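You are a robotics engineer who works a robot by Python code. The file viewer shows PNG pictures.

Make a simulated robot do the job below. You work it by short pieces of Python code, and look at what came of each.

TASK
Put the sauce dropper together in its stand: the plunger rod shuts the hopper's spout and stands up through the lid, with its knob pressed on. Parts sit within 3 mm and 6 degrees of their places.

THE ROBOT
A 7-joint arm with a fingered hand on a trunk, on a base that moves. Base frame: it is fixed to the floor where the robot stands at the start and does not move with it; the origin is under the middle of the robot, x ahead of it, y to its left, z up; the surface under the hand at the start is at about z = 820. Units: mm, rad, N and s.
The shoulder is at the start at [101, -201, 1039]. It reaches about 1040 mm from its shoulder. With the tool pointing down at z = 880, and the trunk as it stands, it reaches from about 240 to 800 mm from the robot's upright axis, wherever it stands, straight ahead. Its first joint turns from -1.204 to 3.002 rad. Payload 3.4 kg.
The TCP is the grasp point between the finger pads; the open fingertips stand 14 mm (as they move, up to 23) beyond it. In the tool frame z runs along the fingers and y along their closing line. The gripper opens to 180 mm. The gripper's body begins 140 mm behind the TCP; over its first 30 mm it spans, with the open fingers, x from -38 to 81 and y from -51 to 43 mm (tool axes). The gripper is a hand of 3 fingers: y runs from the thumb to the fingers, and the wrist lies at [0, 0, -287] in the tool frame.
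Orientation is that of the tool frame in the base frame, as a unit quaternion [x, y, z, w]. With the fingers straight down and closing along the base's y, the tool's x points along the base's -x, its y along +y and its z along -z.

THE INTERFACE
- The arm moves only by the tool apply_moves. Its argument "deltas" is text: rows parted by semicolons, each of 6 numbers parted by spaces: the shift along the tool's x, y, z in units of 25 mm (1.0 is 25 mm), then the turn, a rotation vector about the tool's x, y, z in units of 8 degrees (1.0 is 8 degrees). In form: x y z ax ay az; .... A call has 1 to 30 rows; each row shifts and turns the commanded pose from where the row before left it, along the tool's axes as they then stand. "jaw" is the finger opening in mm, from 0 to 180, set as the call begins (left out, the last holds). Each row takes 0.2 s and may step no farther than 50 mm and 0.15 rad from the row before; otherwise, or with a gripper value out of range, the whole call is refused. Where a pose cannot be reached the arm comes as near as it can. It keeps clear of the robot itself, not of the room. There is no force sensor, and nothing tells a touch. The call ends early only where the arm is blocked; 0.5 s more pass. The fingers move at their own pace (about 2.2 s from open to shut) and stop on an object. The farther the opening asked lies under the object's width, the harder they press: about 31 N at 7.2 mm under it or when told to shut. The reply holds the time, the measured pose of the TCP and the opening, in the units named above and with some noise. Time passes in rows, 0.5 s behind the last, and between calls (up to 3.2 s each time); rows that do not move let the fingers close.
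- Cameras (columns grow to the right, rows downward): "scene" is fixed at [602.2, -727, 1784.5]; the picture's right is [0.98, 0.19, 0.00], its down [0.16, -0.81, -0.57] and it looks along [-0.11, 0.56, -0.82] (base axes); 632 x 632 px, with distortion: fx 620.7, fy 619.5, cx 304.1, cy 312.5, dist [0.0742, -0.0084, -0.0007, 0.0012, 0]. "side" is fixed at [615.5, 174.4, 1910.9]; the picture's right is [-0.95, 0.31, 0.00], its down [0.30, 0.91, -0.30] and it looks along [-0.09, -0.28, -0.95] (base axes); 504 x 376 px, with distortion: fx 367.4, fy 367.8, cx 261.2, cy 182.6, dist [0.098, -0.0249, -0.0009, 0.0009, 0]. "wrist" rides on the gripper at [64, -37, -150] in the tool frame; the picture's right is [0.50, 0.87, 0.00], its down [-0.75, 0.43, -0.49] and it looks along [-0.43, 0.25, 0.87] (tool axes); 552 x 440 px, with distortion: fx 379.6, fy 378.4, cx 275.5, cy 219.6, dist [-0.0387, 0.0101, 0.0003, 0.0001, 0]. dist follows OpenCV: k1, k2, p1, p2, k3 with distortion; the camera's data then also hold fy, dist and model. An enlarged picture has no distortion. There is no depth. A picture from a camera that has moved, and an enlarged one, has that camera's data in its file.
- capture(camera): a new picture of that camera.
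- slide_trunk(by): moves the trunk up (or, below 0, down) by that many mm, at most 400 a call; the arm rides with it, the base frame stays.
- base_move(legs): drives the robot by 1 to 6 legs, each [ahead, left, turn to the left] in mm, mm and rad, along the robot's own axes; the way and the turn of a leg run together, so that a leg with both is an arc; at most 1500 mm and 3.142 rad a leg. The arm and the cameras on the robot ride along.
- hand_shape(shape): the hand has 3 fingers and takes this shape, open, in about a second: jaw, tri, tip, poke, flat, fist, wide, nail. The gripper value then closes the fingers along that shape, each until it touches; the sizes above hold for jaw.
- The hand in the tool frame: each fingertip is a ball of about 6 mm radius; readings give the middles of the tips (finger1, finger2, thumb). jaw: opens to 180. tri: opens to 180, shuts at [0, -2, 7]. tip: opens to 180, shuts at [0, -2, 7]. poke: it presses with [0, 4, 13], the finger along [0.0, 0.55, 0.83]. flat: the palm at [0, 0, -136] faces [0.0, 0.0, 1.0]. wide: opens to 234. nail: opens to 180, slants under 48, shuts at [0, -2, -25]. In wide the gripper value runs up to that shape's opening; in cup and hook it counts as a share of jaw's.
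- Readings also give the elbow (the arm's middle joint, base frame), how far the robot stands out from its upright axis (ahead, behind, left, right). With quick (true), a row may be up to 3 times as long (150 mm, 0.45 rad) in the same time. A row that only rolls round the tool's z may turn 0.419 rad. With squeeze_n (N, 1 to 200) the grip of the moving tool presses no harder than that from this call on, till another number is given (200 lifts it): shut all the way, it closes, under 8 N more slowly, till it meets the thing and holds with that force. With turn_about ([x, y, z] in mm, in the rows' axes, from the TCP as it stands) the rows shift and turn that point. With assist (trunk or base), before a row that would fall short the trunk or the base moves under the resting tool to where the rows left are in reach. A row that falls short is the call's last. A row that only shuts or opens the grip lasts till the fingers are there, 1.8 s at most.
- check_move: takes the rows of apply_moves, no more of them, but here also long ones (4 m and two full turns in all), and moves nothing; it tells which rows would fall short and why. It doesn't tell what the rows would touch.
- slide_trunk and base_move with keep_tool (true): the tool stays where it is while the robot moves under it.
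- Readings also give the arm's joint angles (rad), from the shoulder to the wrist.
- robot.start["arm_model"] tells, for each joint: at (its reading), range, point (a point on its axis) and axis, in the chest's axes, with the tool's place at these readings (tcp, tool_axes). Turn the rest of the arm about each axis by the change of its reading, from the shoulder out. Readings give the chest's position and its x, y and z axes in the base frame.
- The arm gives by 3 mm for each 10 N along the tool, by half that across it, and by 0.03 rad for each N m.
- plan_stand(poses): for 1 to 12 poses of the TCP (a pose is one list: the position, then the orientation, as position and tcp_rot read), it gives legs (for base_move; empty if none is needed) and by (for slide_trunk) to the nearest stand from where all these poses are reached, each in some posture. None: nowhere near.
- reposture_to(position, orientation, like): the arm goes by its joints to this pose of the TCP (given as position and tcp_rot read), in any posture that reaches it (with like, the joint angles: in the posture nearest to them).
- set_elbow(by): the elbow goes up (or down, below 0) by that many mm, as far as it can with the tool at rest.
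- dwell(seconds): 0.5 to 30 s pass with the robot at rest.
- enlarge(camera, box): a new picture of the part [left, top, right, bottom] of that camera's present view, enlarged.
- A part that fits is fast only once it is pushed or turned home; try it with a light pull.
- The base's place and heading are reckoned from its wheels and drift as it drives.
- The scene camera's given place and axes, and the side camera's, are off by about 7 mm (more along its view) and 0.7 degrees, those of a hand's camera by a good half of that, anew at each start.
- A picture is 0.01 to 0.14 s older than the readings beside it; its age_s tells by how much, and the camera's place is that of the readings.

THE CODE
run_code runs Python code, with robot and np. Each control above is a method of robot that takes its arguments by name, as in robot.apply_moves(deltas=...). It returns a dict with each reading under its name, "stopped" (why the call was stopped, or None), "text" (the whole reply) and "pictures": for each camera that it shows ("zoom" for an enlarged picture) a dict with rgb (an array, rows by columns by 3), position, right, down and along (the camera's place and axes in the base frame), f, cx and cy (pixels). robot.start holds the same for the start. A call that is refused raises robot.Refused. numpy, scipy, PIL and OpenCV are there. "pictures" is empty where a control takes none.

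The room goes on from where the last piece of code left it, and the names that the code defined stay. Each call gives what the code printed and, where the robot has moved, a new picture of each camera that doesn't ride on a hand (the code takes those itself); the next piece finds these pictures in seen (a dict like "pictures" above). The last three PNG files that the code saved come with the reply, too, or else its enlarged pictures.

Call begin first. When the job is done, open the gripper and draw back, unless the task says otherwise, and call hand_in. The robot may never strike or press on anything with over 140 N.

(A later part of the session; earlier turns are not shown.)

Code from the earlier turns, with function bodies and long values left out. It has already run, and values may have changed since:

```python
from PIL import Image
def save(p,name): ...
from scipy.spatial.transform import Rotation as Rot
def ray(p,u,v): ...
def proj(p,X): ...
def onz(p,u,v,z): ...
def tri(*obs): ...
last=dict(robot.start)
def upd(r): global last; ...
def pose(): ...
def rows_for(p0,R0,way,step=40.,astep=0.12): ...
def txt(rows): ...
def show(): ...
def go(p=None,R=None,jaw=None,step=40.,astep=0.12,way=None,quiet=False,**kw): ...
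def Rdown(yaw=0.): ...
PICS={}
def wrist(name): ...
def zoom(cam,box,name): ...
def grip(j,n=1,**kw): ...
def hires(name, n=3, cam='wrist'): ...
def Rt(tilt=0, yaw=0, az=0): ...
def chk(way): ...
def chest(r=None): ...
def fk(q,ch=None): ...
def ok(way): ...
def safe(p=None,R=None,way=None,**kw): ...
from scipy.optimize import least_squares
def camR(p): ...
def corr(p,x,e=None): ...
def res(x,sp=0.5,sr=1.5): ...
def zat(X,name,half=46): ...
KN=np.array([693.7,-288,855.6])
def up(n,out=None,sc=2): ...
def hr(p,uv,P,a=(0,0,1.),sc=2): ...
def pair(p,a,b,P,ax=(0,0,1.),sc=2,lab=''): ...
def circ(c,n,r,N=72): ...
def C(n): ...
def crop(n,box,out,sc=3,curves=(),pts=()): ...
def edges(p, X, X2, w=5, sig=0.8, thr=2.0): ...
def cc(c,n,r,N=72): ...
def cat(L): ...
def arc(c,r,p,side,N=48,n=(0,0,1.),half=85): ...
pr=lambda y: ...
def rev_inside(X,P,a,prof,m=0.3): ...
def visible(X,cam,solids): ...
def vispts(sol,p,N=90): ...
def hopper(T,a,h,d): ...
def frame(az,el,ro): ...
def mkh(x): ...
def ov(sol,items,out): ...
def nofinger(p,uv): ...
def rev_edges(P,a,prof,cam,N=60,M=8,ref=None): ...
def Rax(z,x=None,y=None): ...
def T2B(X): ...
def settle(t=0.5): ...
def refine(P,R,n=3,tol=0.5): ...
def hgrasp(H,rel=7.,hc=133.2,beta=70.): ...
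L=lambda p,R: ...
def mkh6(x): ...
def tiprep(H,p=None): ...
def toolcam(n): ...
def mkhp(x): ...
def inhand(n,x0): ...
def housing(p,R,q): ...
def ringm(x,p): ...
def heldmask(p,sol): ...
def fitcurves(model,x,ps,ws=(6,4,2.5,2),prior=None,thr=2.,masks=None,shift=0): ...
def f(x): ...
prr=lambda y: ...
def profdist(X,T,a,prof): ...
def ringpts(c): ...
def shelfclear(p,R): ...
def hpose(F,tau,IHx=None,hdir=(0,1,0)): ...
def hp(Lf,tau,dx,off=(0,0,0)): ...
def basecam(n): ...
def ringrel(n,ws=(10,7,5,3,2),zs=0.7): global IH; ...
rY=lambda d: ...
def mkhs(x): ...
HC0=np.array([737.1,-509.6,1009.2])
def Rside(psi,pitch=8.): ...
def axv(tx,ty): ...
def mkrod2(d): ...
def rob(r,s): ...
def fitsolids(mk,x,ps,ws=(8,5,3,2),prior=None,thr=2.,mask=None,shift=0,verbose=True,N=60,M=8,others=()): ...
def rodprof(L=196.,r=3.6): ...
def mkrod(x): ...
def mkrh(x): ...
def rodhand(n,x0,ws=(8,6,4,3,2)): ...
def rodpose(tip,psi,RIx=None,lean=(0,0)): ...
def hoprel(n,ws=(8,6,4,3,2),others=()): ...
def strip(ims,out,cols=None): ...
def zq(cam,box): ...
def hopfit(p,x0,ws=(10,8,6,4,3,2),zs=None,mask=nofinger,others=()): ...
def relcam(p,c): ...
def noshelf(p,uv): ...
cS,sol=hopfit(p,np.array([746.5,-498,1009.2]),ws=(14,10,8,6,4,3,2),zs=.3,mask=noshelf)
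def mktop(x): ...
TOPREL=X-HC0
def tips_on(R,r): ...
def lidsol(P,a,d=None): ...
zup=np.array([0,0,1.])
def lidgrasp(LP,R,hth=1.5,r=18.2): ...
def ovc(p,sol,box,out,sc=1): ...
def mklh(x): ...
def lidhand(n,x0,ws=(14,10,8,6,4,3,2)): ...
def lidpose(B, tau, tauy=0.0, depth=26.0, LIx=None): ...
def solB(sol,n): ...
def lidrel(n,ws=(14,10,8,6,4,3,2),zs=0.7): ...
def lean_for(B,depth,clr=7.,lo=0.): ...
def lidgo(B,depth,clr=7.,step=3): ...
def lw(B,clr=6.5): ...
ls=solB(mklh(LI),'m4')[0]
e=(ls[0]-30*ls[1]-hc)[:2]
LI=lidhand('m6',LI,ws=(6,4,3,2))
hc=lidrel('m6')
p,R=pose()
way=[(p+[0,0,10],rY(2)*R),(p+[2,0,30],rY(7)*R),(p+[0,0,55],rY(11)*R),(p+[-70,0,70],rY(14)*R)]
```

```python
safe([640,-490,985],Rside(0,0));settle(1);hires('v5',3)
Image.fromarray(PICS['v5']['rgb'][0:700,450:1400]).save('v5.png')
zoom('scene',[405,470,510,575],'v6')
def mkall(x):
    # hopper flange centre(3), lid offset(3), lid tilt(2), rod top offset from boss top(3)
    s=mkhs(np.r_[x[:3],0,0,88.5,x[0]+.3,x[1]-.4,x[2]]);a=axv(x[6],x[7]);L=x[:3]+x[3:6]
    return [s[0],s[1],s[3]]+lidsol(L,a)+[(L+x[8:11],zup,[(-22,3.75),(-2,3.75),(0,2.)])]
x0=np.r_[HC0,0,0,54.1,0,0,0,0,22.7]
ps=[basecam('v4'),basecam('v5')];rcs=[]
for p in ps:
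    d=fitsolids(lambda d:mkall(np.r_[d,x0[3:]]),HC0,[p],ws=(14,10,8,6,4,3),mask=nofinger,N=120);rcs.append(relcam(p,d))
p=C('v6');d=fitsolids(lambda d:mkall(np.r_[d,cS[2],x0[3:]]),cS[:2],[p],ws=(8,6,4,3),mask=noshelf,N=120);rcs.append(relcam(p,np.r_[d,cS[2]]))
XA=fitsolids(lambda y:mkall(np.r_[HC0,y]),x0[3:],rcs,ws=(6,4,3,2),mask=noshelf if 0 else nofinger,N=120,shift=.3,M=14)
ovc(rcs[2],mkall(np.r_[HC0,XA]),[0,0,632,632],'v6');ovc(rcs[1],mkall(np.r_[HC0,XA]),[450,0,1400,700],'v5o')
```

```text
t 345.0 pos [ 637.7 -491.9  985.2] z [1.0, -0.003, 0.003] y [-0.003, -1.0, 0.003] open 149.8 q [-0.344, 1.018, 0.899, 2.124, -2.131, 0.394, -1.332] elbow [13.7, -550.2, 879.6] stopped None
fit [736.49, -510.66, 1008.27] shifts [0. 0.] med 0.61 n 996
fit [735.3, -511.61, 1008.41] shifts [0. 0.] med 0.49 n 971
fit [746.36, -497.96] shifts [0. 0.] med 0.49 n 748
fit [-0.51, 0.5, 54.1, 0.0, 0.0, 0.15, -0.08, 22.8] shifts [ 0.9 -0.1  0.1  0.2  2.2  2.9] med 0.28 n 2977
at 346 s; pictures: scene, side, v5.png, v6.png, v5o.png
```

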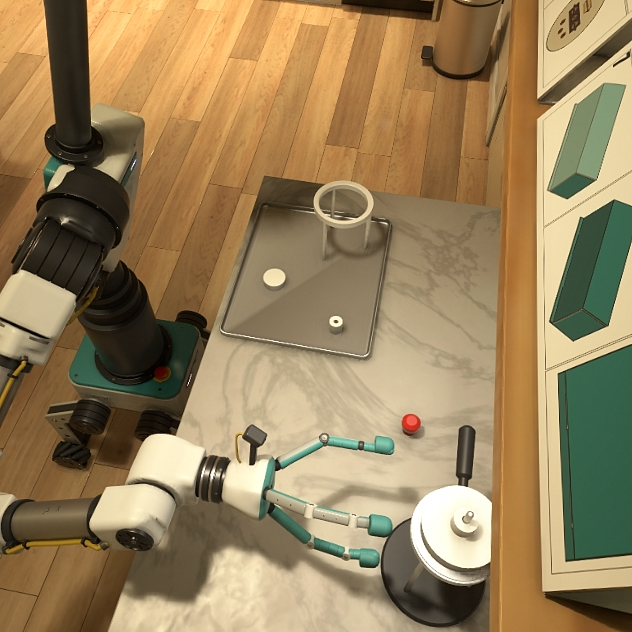

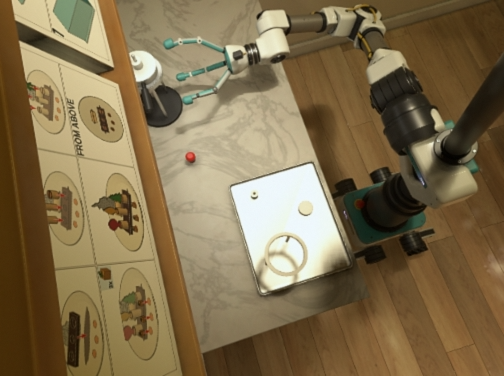

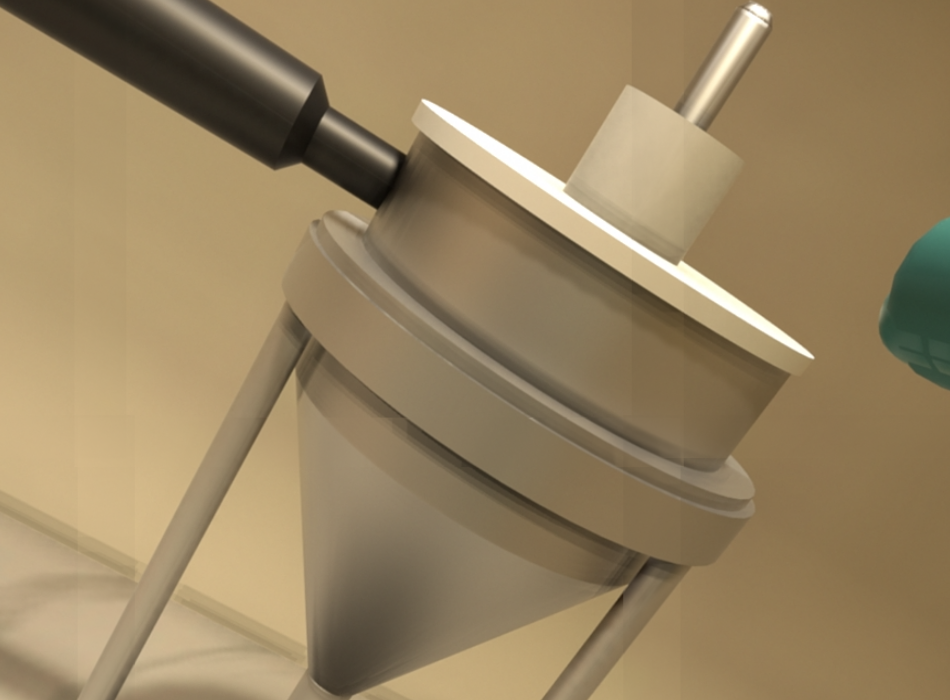

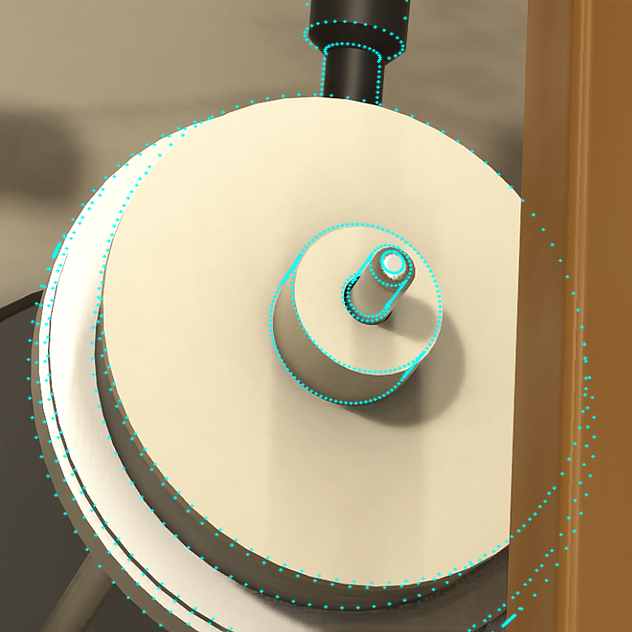

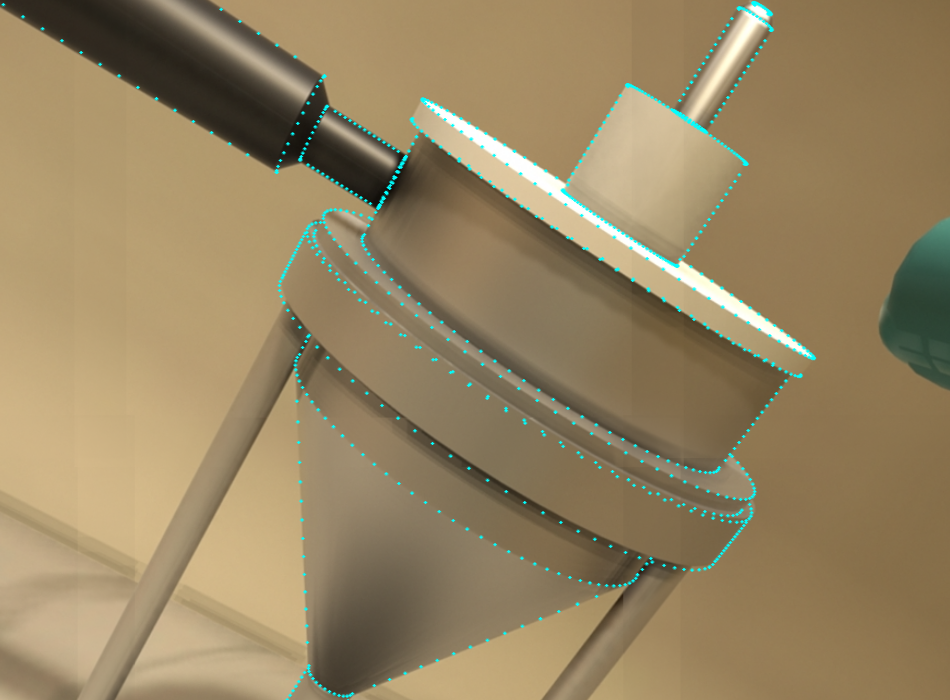

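```python
KDIM=[10.7,13.2,19.5,14.75,32.2,37.5,9.0]
def knobsol(P,a,d=None):
    rn,h1,h2,R_,h3,H,rt=KDIM if d is None else d
    return [(np.array(P),a,[(0,rn),(h1,rn),(h2,R_),(h3,R_),(H,rt)])]
xk=fitsolids(lambda x:knobsol(np.r_[x[:2],820.],zup,x[2:]),np.r_[KN[:2],KDIM],[C(n) for n in('k1','c5','c6','s1','s0','c3','c4')],ws=(10,6,4,3,2),mask=nofinger,shift=.7,N=120)
KDIM=list(xk[2:])
Rk=Rt(26,90+15,15);K0=np.array([686,-298,820.])
way=[([600,-470,1080],Rside(0,20)),([600,-380,1100],Rt(35,140,10)),(K0+[0,0,35]-Rk.apply([0,0,110]),Rk)]
safe(way=way,jaw=80);settle(1);hires('k2',3)
p=basecam('k2');print(proj(p,K0+[0,0,37.5]))
im=p['rgb'].astype(int);m=(im[...,0]>im[...,1]+60)&(im[...,0]>2*im[...,2]);v,u=np.nonzero(m);print(u.mean(),v.mean());k=onz(p,u.mean(),v.mean(),846)
KP=fitsolids(lambda x:knobsol(x,zup),np.r_[k[:2],820],[p],ws=(10,8,6,4,3,2),mask=nofinger,N=120,prior=lambda y:(y[2:3]-820)*5)
ovc(p,knobsol(KP,zup),[450,150,1350,900],'k2')
```

```text
fit [694.05, -287.94, 10.77, 13.84, 19.56, 14.79, 31.06, 36.75, 9.32] shifts [ 2.7  4.1 -0.1  1.6  1.3  1.6 -0.7  0.2 -0.3  0.1  1.  -0.4 -0.8 -0. ] med 0.26 n 1888
t 350.3 pos [ 640.9 -308.   953.7] z [0.425, 0.108, -0.899] y [-0.868, -0.231, -0.439] open 79.4 q [-0.527, 1.972, 1.119, 1.796, -1.395, 1.332, 0.328] elbow [239.1, -555.8, 1149.1] stopped None
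[[855.5 395.3]]
867.922751156772 392.72770763077403
fit [686.14, -297.89, 820.2] shifts [-0.  0.] med 0.27 n 254
at 351 s; pictures: scene, side, k2.png
```

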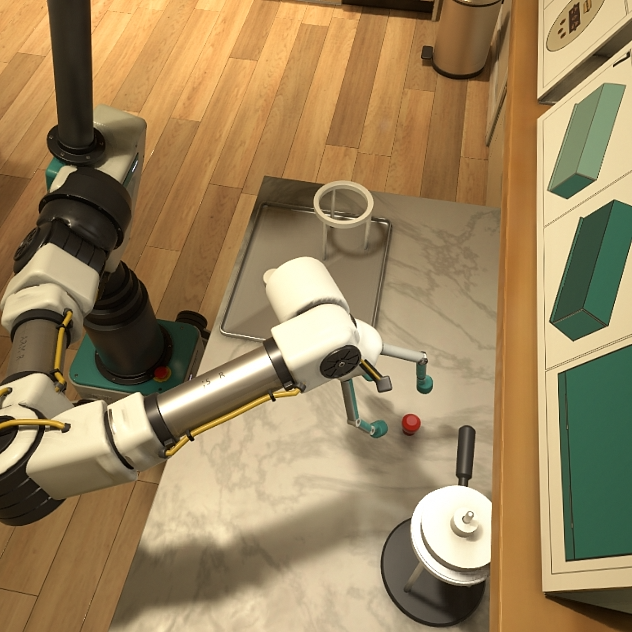

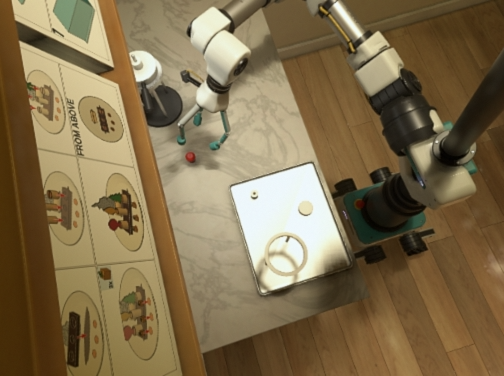

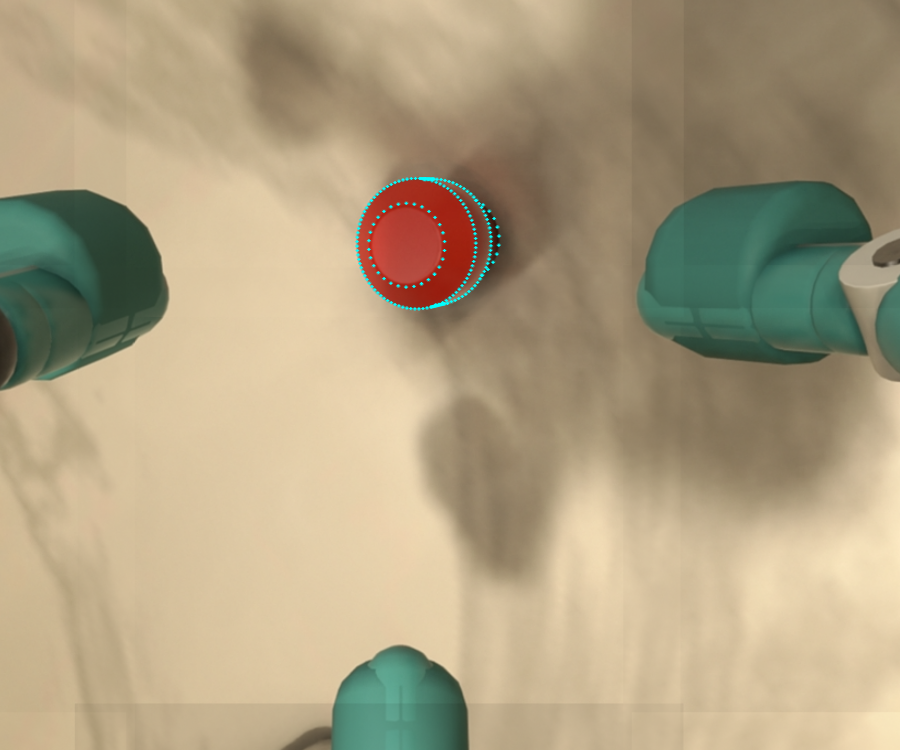

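```python
def kgrasp(KP,R,hth=32.2,r=19.2):
    t=tips_on(R,r);c=least_squares(lambda c:np.linalg.norm(t[:,:2]-c[:2],axis=1)-c[2],[0,0,17]).x
    return np.array([KP[0]-c[0],KP[1]-c[1],KP[2]+hth-t[2,2]])
PK=kgrasp(KP,Rk)
safe(PK+[0,0,30],Rk,jaw=46,step=15);refine(PK+[0,0,30],Rk,1);hires('k3',3)
KP=fitsolids(lambda x:knobsol(x,zup),KP,[basecam('k3')],ws=(12,8,6,4,3,2),mask=nofinger,N=120,prior=lambda y:(y[2:3]-820)*5)
PK=kgrasp(KP,Rk);go(PK,Rk,step=5);settle();hires('k4',3)
KP=fitsolids(lambda x:knobsol(x,zup),KP,[basecam('k4')],ws=(12,8,6,4,3,2),mask=nofinger,N=120,prior=lambda y:(y[2:3]-820)*5)
PK=kgrasp(KP,pose()[1]);print('residual',PK-pose()[0]);go(PK,step=1,quiet=True);settle()
ims=[zq('wrist',[200,110,380,254])]
grip(38,2);grip(0,6,squeeze_n=6);print([T2B(f)-KP for f in last['fingertips']]);ims.append(zq('wrist',[200,110,380,254]))
p,R=pose();a0=R.inv().apply(zup);KI0=np.r_[R.inv().apply(KP+[0,0,26]-p),np.degrees(np.arctan(a0[:2]/-a0[2]))];print(KI0)
go(p+[0,0,15],R,step=3);settle(1);print(last['fingertips']);ims.append(zq('wrist',[200,110,380,254]))
strip(ims,'o1')
def mkkh(x):
    a=np.array([np.tan(np.radians(x[3])),np.tan(np.radians(x[4])),-1]);a/=np.linalg.norm(a);return knobsol(x[:3]-26*a,a)
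def knobhand(n,x0,ws=(14,10,8,6,4,3,2),thr=1.5):
    x=fitsolids(mkkh,x0,[toolcam(n)],ws=ws,mask=nofinger,N=200,thr=thr,prior=lambda y:(y[2:3]-KI0[2])/1.0*3)
    P,R=PICS[n]['tcp'];s=mkkh(x)[0];a=R.apply(s[1]);print('knob foot',P+R.apply(s[0]),'lean x %.2f y %.2f'%(np.degrees(a[0]),np.degrees(a[1])),'tips h',[round(float((np.array(f)-s[0])@s[1]),1) for f in last['fingertips']])
    return x
zoom('wrist',[230,140,340,228],'k5');KI=knobhand('k5',KI0);ovc(toolcam('k5'),mkkh(KI),[0,0,552,440],'k5',2)
```

```text
t 353.1 pos [ 684.8 -300.5  881.9] z [0.423, 0.118, -0.899] y [-0.869, -0.229, -0.439] open 45.6 q [-0.738, 2.032, 1.117, 1.726, -1.466, 1.159, 0.325] elbow [274.1, -544.6, 1136.7] stopped None
err [ 0.   0.4 -0.6] ang 0.30
fit [686.16, -299.7, 820.15] shifts [-0.  0.] med 0.29 n 214
t 356.4 pos [ 685.9 -300.1  849.3] z [0.428, 0.113, -0.897] y [-0.866, -0.233, -0.443] open 45.5 q [-0.768, 2.026, 1.079, 1.749, -1.508, 1.093, 0.346] elbow [274.9, -545.3, 1131.8] stopped None
fit [686.43, -298.74, 820.24] shifts [-0.  0.] med 0.3 n 242
residual [-1.7  0.7  1. ]
38 -> 37.2 [[22.4, 13.0, 7.3], [-22.1, 13.4, 7.5], [-0.5, -24.5, 7.4]] None
0 -> 26.5 [[16.7, 10.2, 7.4], [-17.7, 10.0, 6.4], [-0.2, -18.1, 6.3]] None
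[array([ -2.9, -17. ,  18.8]), array([-12. ,  16.1,  19.8]), array([16.8,  5.8, 32.3])]
[  1.    0.6   4.1   0.1 -26.3]
t 362.3 pos [ 683.5 -298.4  864.7] z [0.428, 0.113, -0.897] y [-0.866, -0.233, -0.443] open 26.5 q [-0.74, 2.032, 1.082, 1.747, -1.491, 1.119, 0.344] elbow [275.4, -544.3, 1139.2] stopped None
[[16.7, 10.2, 7.4], [-17.7, 10.0, 6.4], [-0.2, -18.1, 6.3]]
fit [-0.08, 0.59, 2.74, 1.25, -25.39] shifts [0. 0.] med 0.51 n 324
knob foot [ 684.3 -297.8  836. ] lean x -0.58 y -1.25 tips h [18.0, 18.3, 30.8]
at 363 s; pictures: scene, side, k4.png, o1.png, k5.png
```

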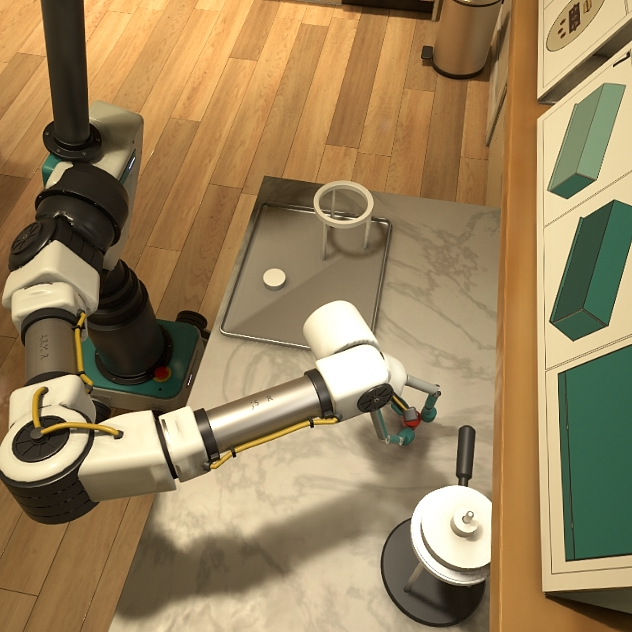

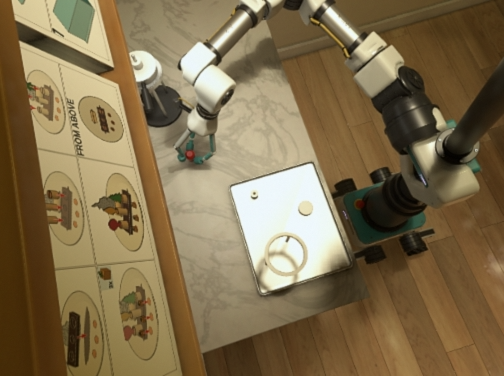

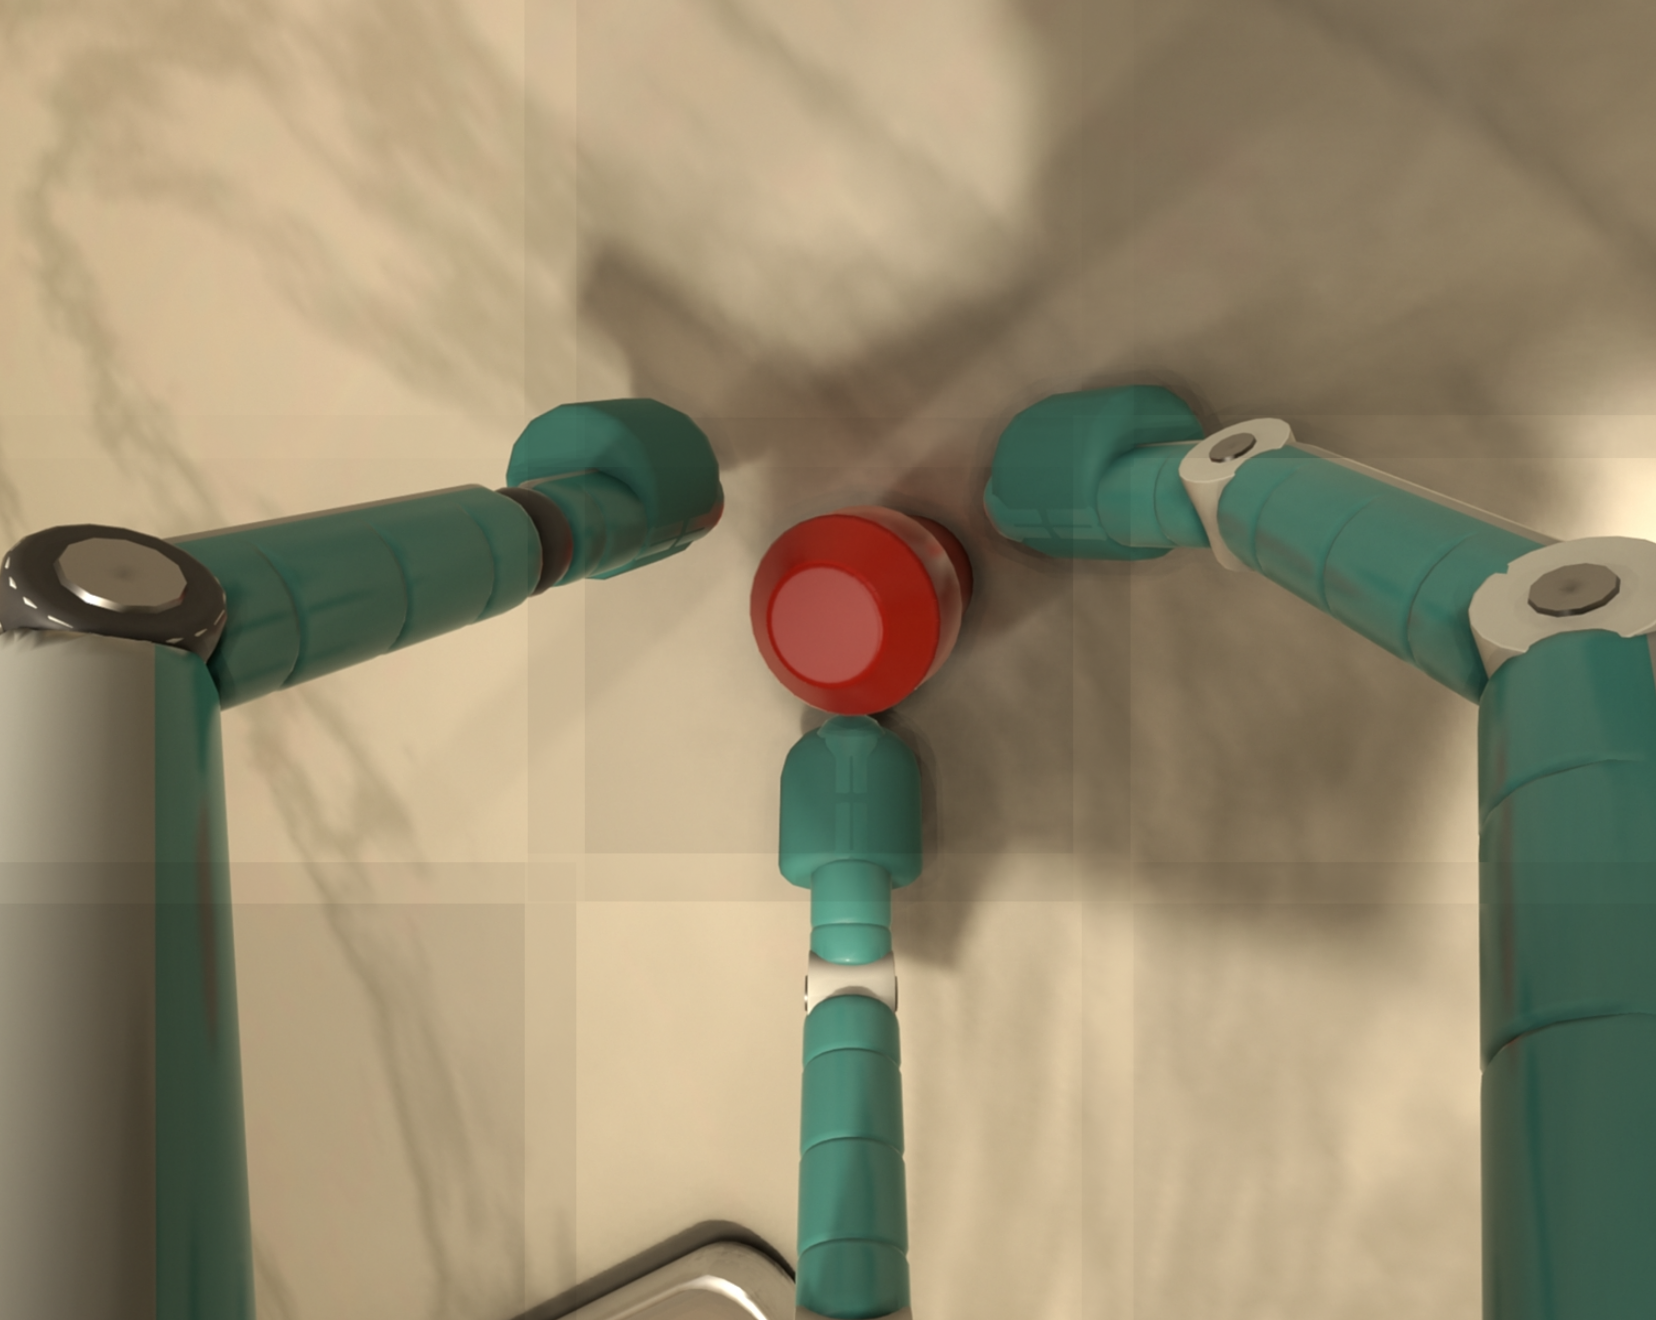

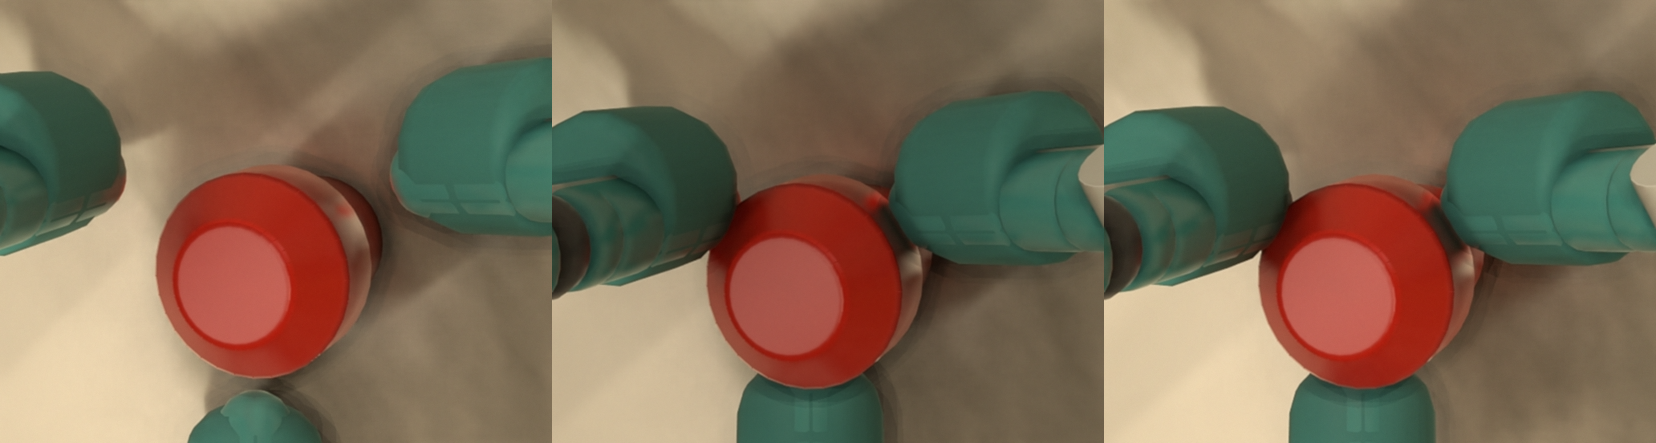

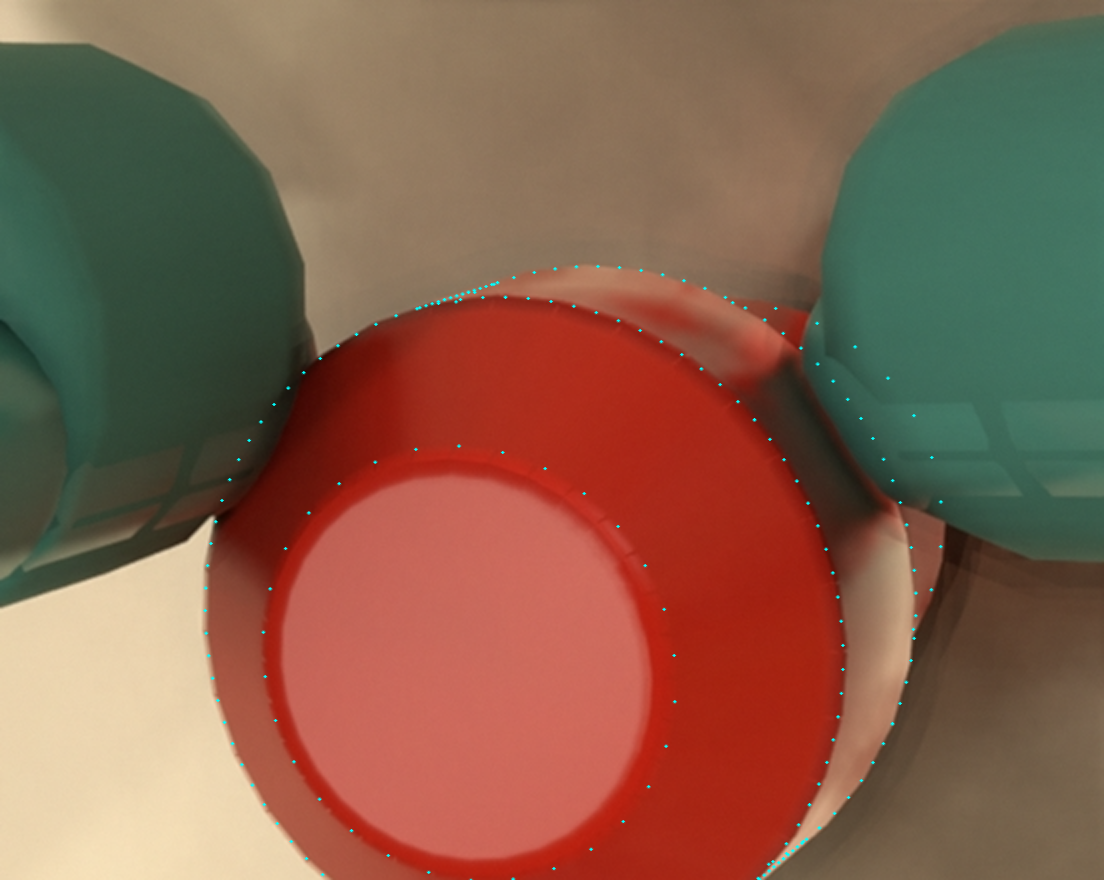

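```python
xk=fitsolids(lambda x:knobsol(np.r_[x[:2],820.2],zup,x[2:]),np.r_[KP[:2],KDIM[:6],8.6],[basecam('k4')],ws=(5,4,3,2),mask=nofinger,N=200,thr=1.5,prior=lambda y:(y[2:]-np.r_[KDIM[:6],8.6])/np.array([.1,.3,.3,.05,.2,.2,.5])*3)
KDIM=list(xk[2:]);KI=knobhand('k5',KI,ws=(12,8,6,4,3))
def knobpose(B,tau=0.,tauy=0.):
    s=mkkh(KI)[0];R=Rt(25,90);a=R.apply(s[1]);t=axv(-tau,tauy);ax=np.cross(a,t)
    R=Rot.from_rotvec(ax/max(np.linalg.norm(ax),1e-9)*np.arcsin(np.linalg.norm(ax)))*R
    return np.array(B,float)-R.apply(s[0]),R
LB=HC0+XA[:3];RTOP=np.array(XA[5:8])
p,R=pose()
way=[(p+[-15,0,50],R),([630,-330,1110],Rt(27,100,10)),knobpose(LB+RTOP+[-60,0,25],2),knobpose(LB+RTOP+[0,0,11],0)]
print([round(shelfclear(*w),1) for w in way])
safe(way=way,step=24,astep=0.08);settle(0.8)
def knobrel(n,zs=0.5):
    global KI
    hires(n,3);zoom('wrist',[225,150,345,246],n+'z');KI=knobhand(n+'z',KI,ws=(20,14,10,8,6,4,3))
    p=basecam(n);ks=solB(mkkh(KI),n)
    L=fitsolids(lambda x:lidsol(x,zup)[:1],LB,[p],ws=(14,10,8,6,4,3,2),mask=nofinger,N=200,others=ks,prior=lambda y:(y[2:3]-LB[2])/zs*5)
    print('foot - rod top',ks[0][0]-L-RTOP,'shelf',round(shelfclear(*pose()),1),last['fingertips'])
    ovc(p,lidsol(L,zup)[:1]+ks,[500,200,1300,900],n);return L,ks[0][0]-L-RTOP
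L,e=knobrel('n1');ovc(toolcam('n1z'),mkkh(KI),[0,0,552,440],'n1z',2)
```

```text
fit [686.42, -298.7, 10.77, 13.84, 19.76, 14.83, 30.98, 36.78, 8.39] shifts [-0.  0.] med 0.34 n 396
fit [-0.14, 0.6, 2.82, 1.13, -25.62] shifts [-0.  0.] med 0.54 n 325
knob foot [ 684.2 -297.8  835.9] lean x -0.40 y -1.07 tips h [18.0, 18.4, 30.9]
[np.float64(196.9), np.float64(126.4), np.float64(75.1), np.float64(23.7)]
t 368.6 pos [ 736.3 -510.  1125.5] z [0.437, -0.02, -0.899] y [-0.899, -0.008, -0.437] open 27.0 q [-0.499, 2.231, 1.147, 0.866, -1.339, 1.595, -0.106] elbow [290.5, -497.5, 1218.3] stopped None
fit [-0.06, 1.1, 2.1, 1.12, -24.28] shifts [-0.  0.] med 0.38 n 330
knob foot [ 737.  -510.3 1097. ] lean x -1.63 y 0.20 tips h [17.7, 18.4, 29.5]
fit [735.1, -509.31, 1063.19] shifts [ 0. -0.] med 0.71 n 225
foot - rod top [ 1.7 -0.9 11.1] shelf 24.8 [[16.7, 11.1, 7.0], [-16.7, 11.1, 5.6], [-0.9, -18.1, 6.9]]
at 369 s; pictures: scene, side, n1.png, n1z.png
```

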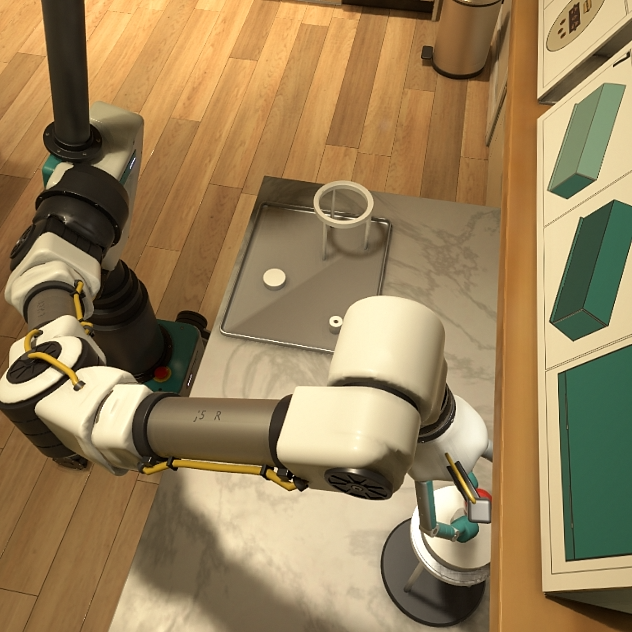

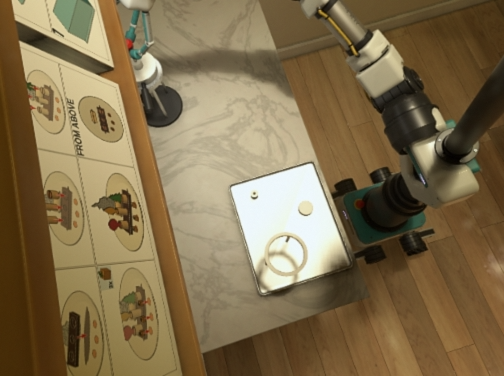

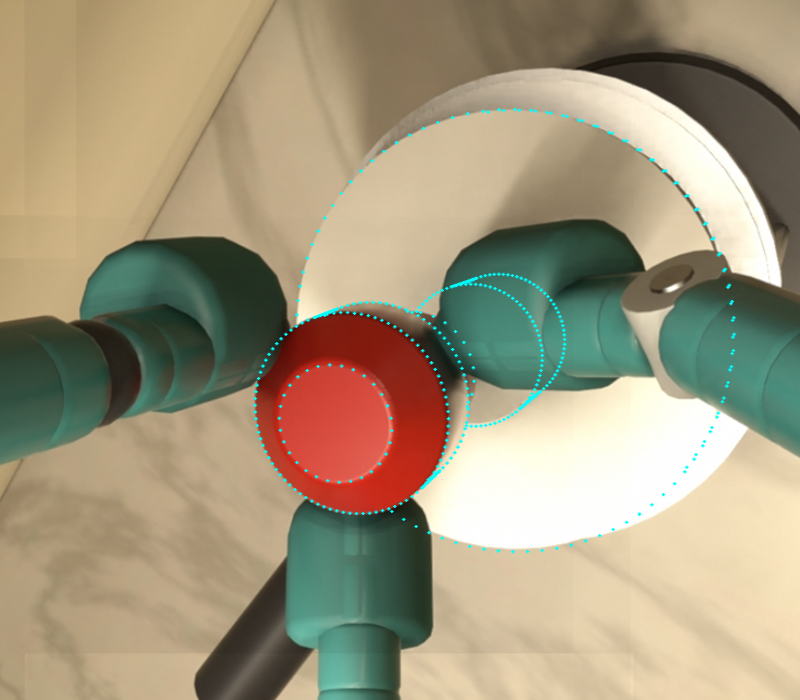

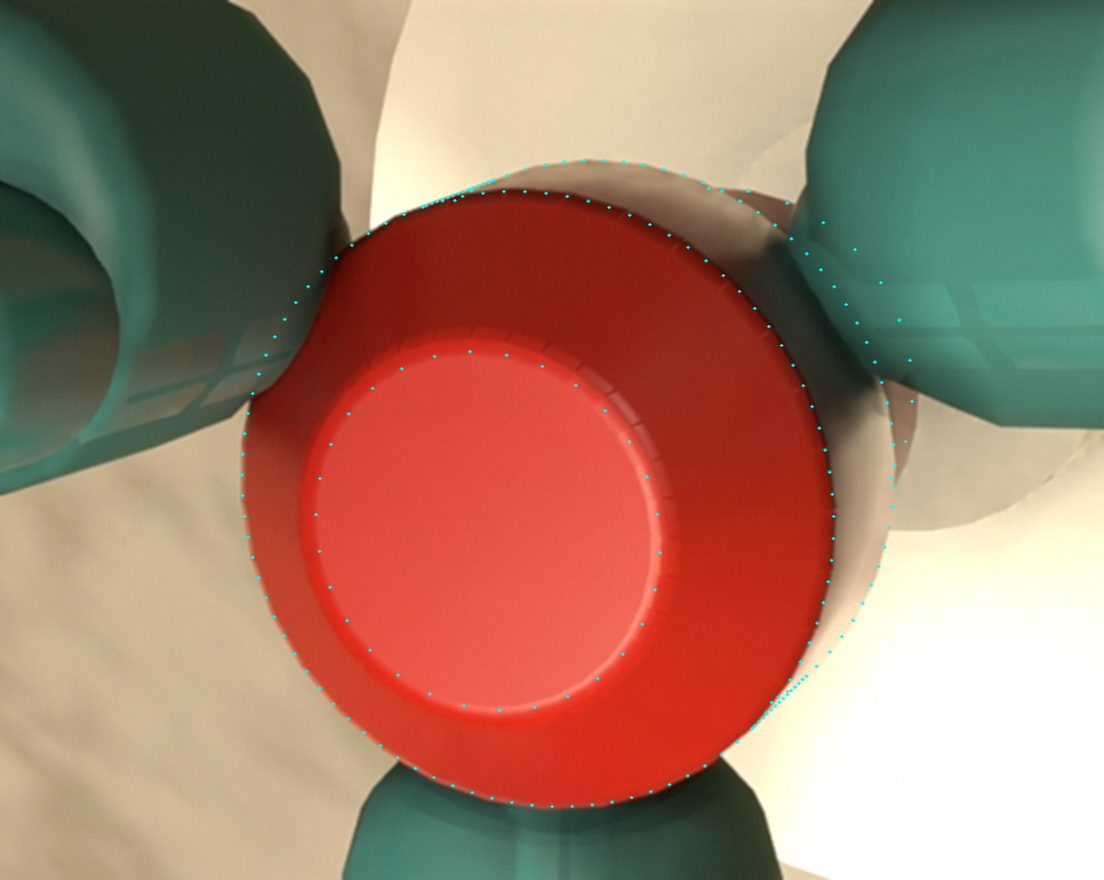

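```python
go(*knobpose(L+RTOP+[0,0,4]),step=2.5,astep=0.01,quiet=True);settle()
L,e=knobrel('n2')
if np.linalg.norm(e[:2])>1.0:
    go(*knobpose(L+RTOP+[0,0,3]),step=1,astep=0.01,quiet=True);settle();L,e=knobrel('n2')
if np.linalg.norm(e[:2])<1.5:
    go(way=[knobpose(L+RTOP+[0,0,2]),knobpose(L+RTOP+[0,0,-7])],step=1.2,astep=0.01,quiet=True);settle();L,e=knobrel('n3')
    zoom('side',[100,20,184,83],'z1');up('z1')
```

```text
fit [-0.04, 1.1, 2.05, 1.14, -24.33] shifts [-0.  0.] med 0.4 n 331
knob foot [ 735.6 -509.3 1090.9] lean x 0.16 y -0.04 tips h [17.7, 18.3, 29.5]
fit [735.55, -509.98, 1063.11] shifts [ 0. -0.] med 0.52 n 202
foot - rod top [-0.1  0.8  5. ] shelf 19.0 [[16.7, 11.1, 7.0], [-16.7, 11.1, 5.6], [-0.9, -18.1, 6.9]]
fit [-0.38, 0.57, 2.09, 1.97, -24.5] shifts [-0.  0.] med 0.44 n 327
knob foot [ 735.  -506.9 1079. ] lean x 0.34 y -0.79 tips h [18.1, 17.3, 29.4]
fit [735.26, -508.12, 1063.12] shifts [ 0. -0.] med 0.67 n 218
foot - rod top [-0.4  1.3 -7. ] shelf 23.7 [[16.8, 9.7, 7.2], [-17.8, 11.1, 6.3], [-0.9, -18.1, 6.9]]
at 374 s; pictures: scene, side, n3z.png, n3.png, z1.png
```

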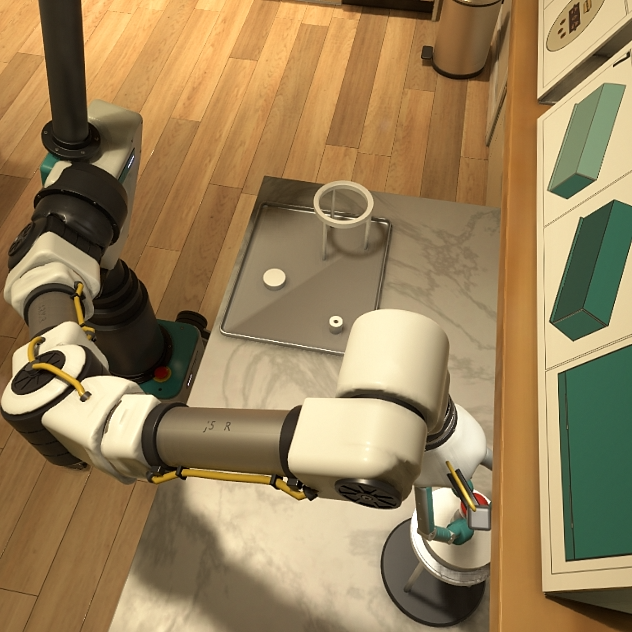

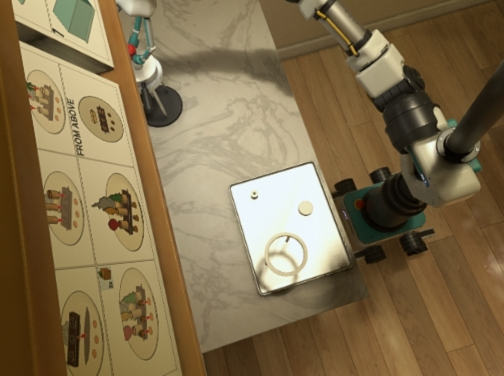

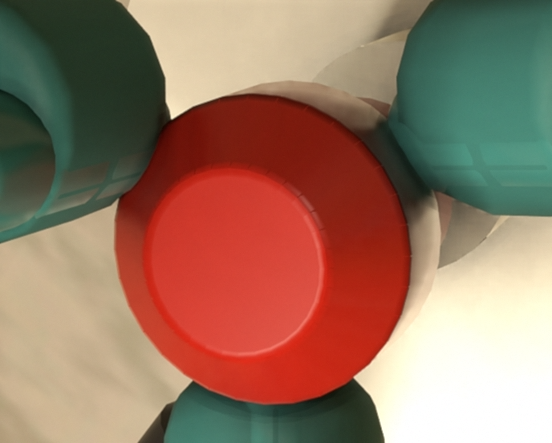

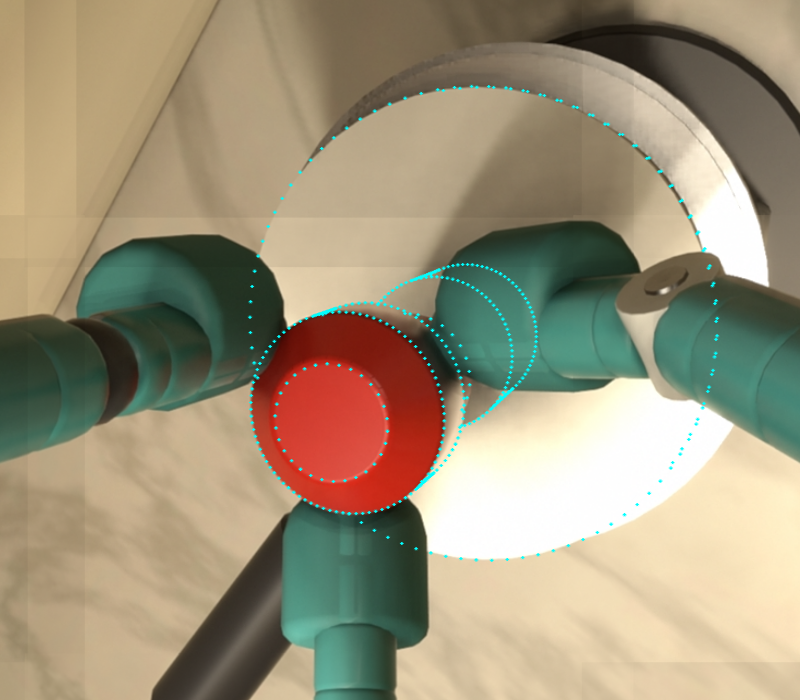

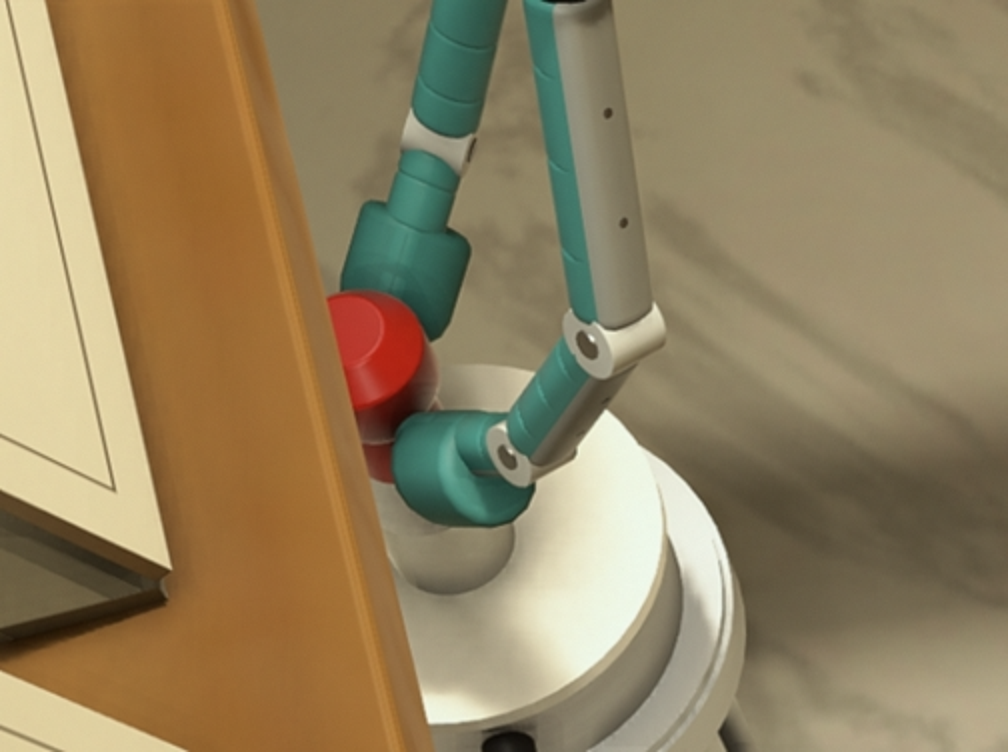

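```python
import inspect
print(pose())
print(L,RTOP,KI)
```

```text
(array([ 734.8, -507.6, 1107.1]), Rotation.from_matrix(array([[ 0. , -0.9,  0.4],
                            [-1. , -0. , -0. ],
                            [ 0. , -0.4, -0.9]])))
[ 735.3 -508.1 1063.1] [ 0.2 -0.1 22.8] [ -0.4   0.6   2.1   2.  -24.5]
at 374 s; pictures: none, as the robot has not moved
```

```python
np.set_printoptions(precision=2,suppress=True)
p,R=pose()
go(p+[0.3,-1.0,-4],R,step=1.2,astep=0.01)
L,e=knobrel('n4')
```

```text
t 375.0 pos [ 736.3 -510.2 1103.9] z [0.409, -0.016, -0.912] y [-0.912, -0.008, -0.409] open 27.3 q [-0.564, 2.208, 1.203, 0.887, -1.374, 1.602, -0.093] elbow [295.8, -501.5, 1209.2] stopped None
fit [-0.38, 0.57, 2.08, 1.96, -24.43] shifts [-0.  0.] med 0.49 n 333
knob foot [ 736.51 -509.51 1075.77] lean x 0.26 y -0.78 tips h [18.1, 17.3, 29.3]
fit [736.01, -509.22, 1063.13] shifts [ 0. -0.] med 0.62 n 236
foot - rod top [  0.35  -0.21 -10.16] shelf 23.6 [[16.8, 9.7, 7.2], [-17.8, 11.1, 6.3], [-0.9, -18.1, 6.9]]
at 375 s; pictures: scene, side, n4z.png, n4.png
```

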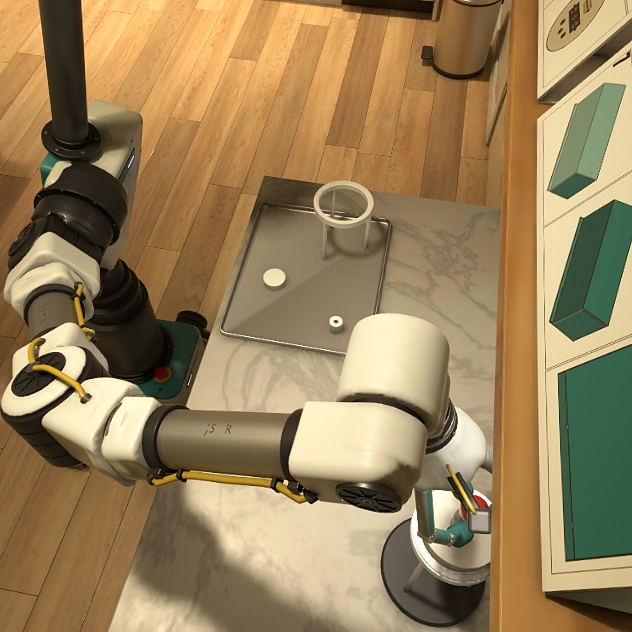

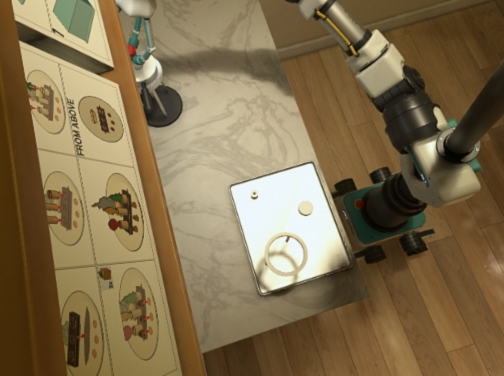

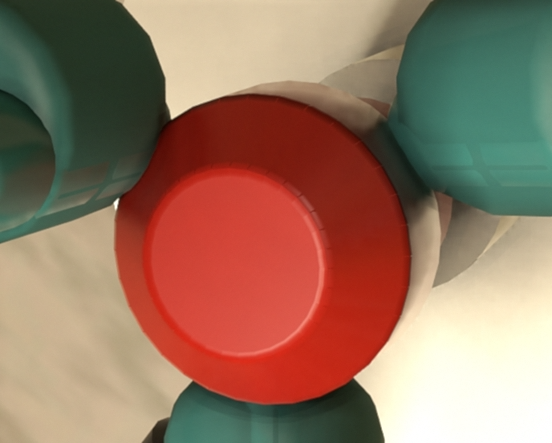

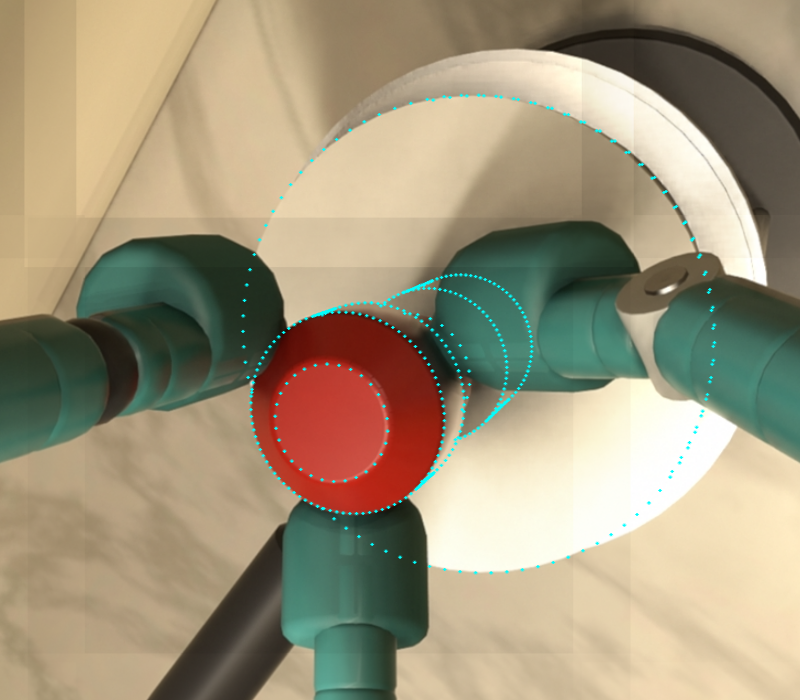

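```python
go(*knobpose(L+RTOP+[0,0,-14]),step=1.2,astep=0.01)
L,e=knobrel('n5')
```

```text
t 376.0 pos [ 734.7 -510.5 1101. ] z [0.409, -0.024, -0.912] y [-0.912, -0.009, -0.409] open 27.3 q [-0.56, 2.199, 1.197, 0.911, -1.381, 1.597, -0.082] elbow [292.3, -504.6, 1208.2] stopped None
fit [-0.36, 0.55, 2.03, 2.09, -24.57] shifts [-0.  0.] med 0.49 n 332
knob foot [ 734.84 -510.   1072.91] lean x 0.41 y -0.42 tips h [18.1, 17.2, 29.3]
fit [735.58, -510.0, 1063.14] shifts [ 0. -0.] med 0.53 n 240
foot - rod top [ -0.89   0.08 -13.02] shelf 26.3 [[16.8, 9.7, 7.2], [-17.8, 11.1, 6.3], [-0.9, -18.1, 6.9]]
at 376 s; pictures: scene, side, n5z.png, n5.png
```

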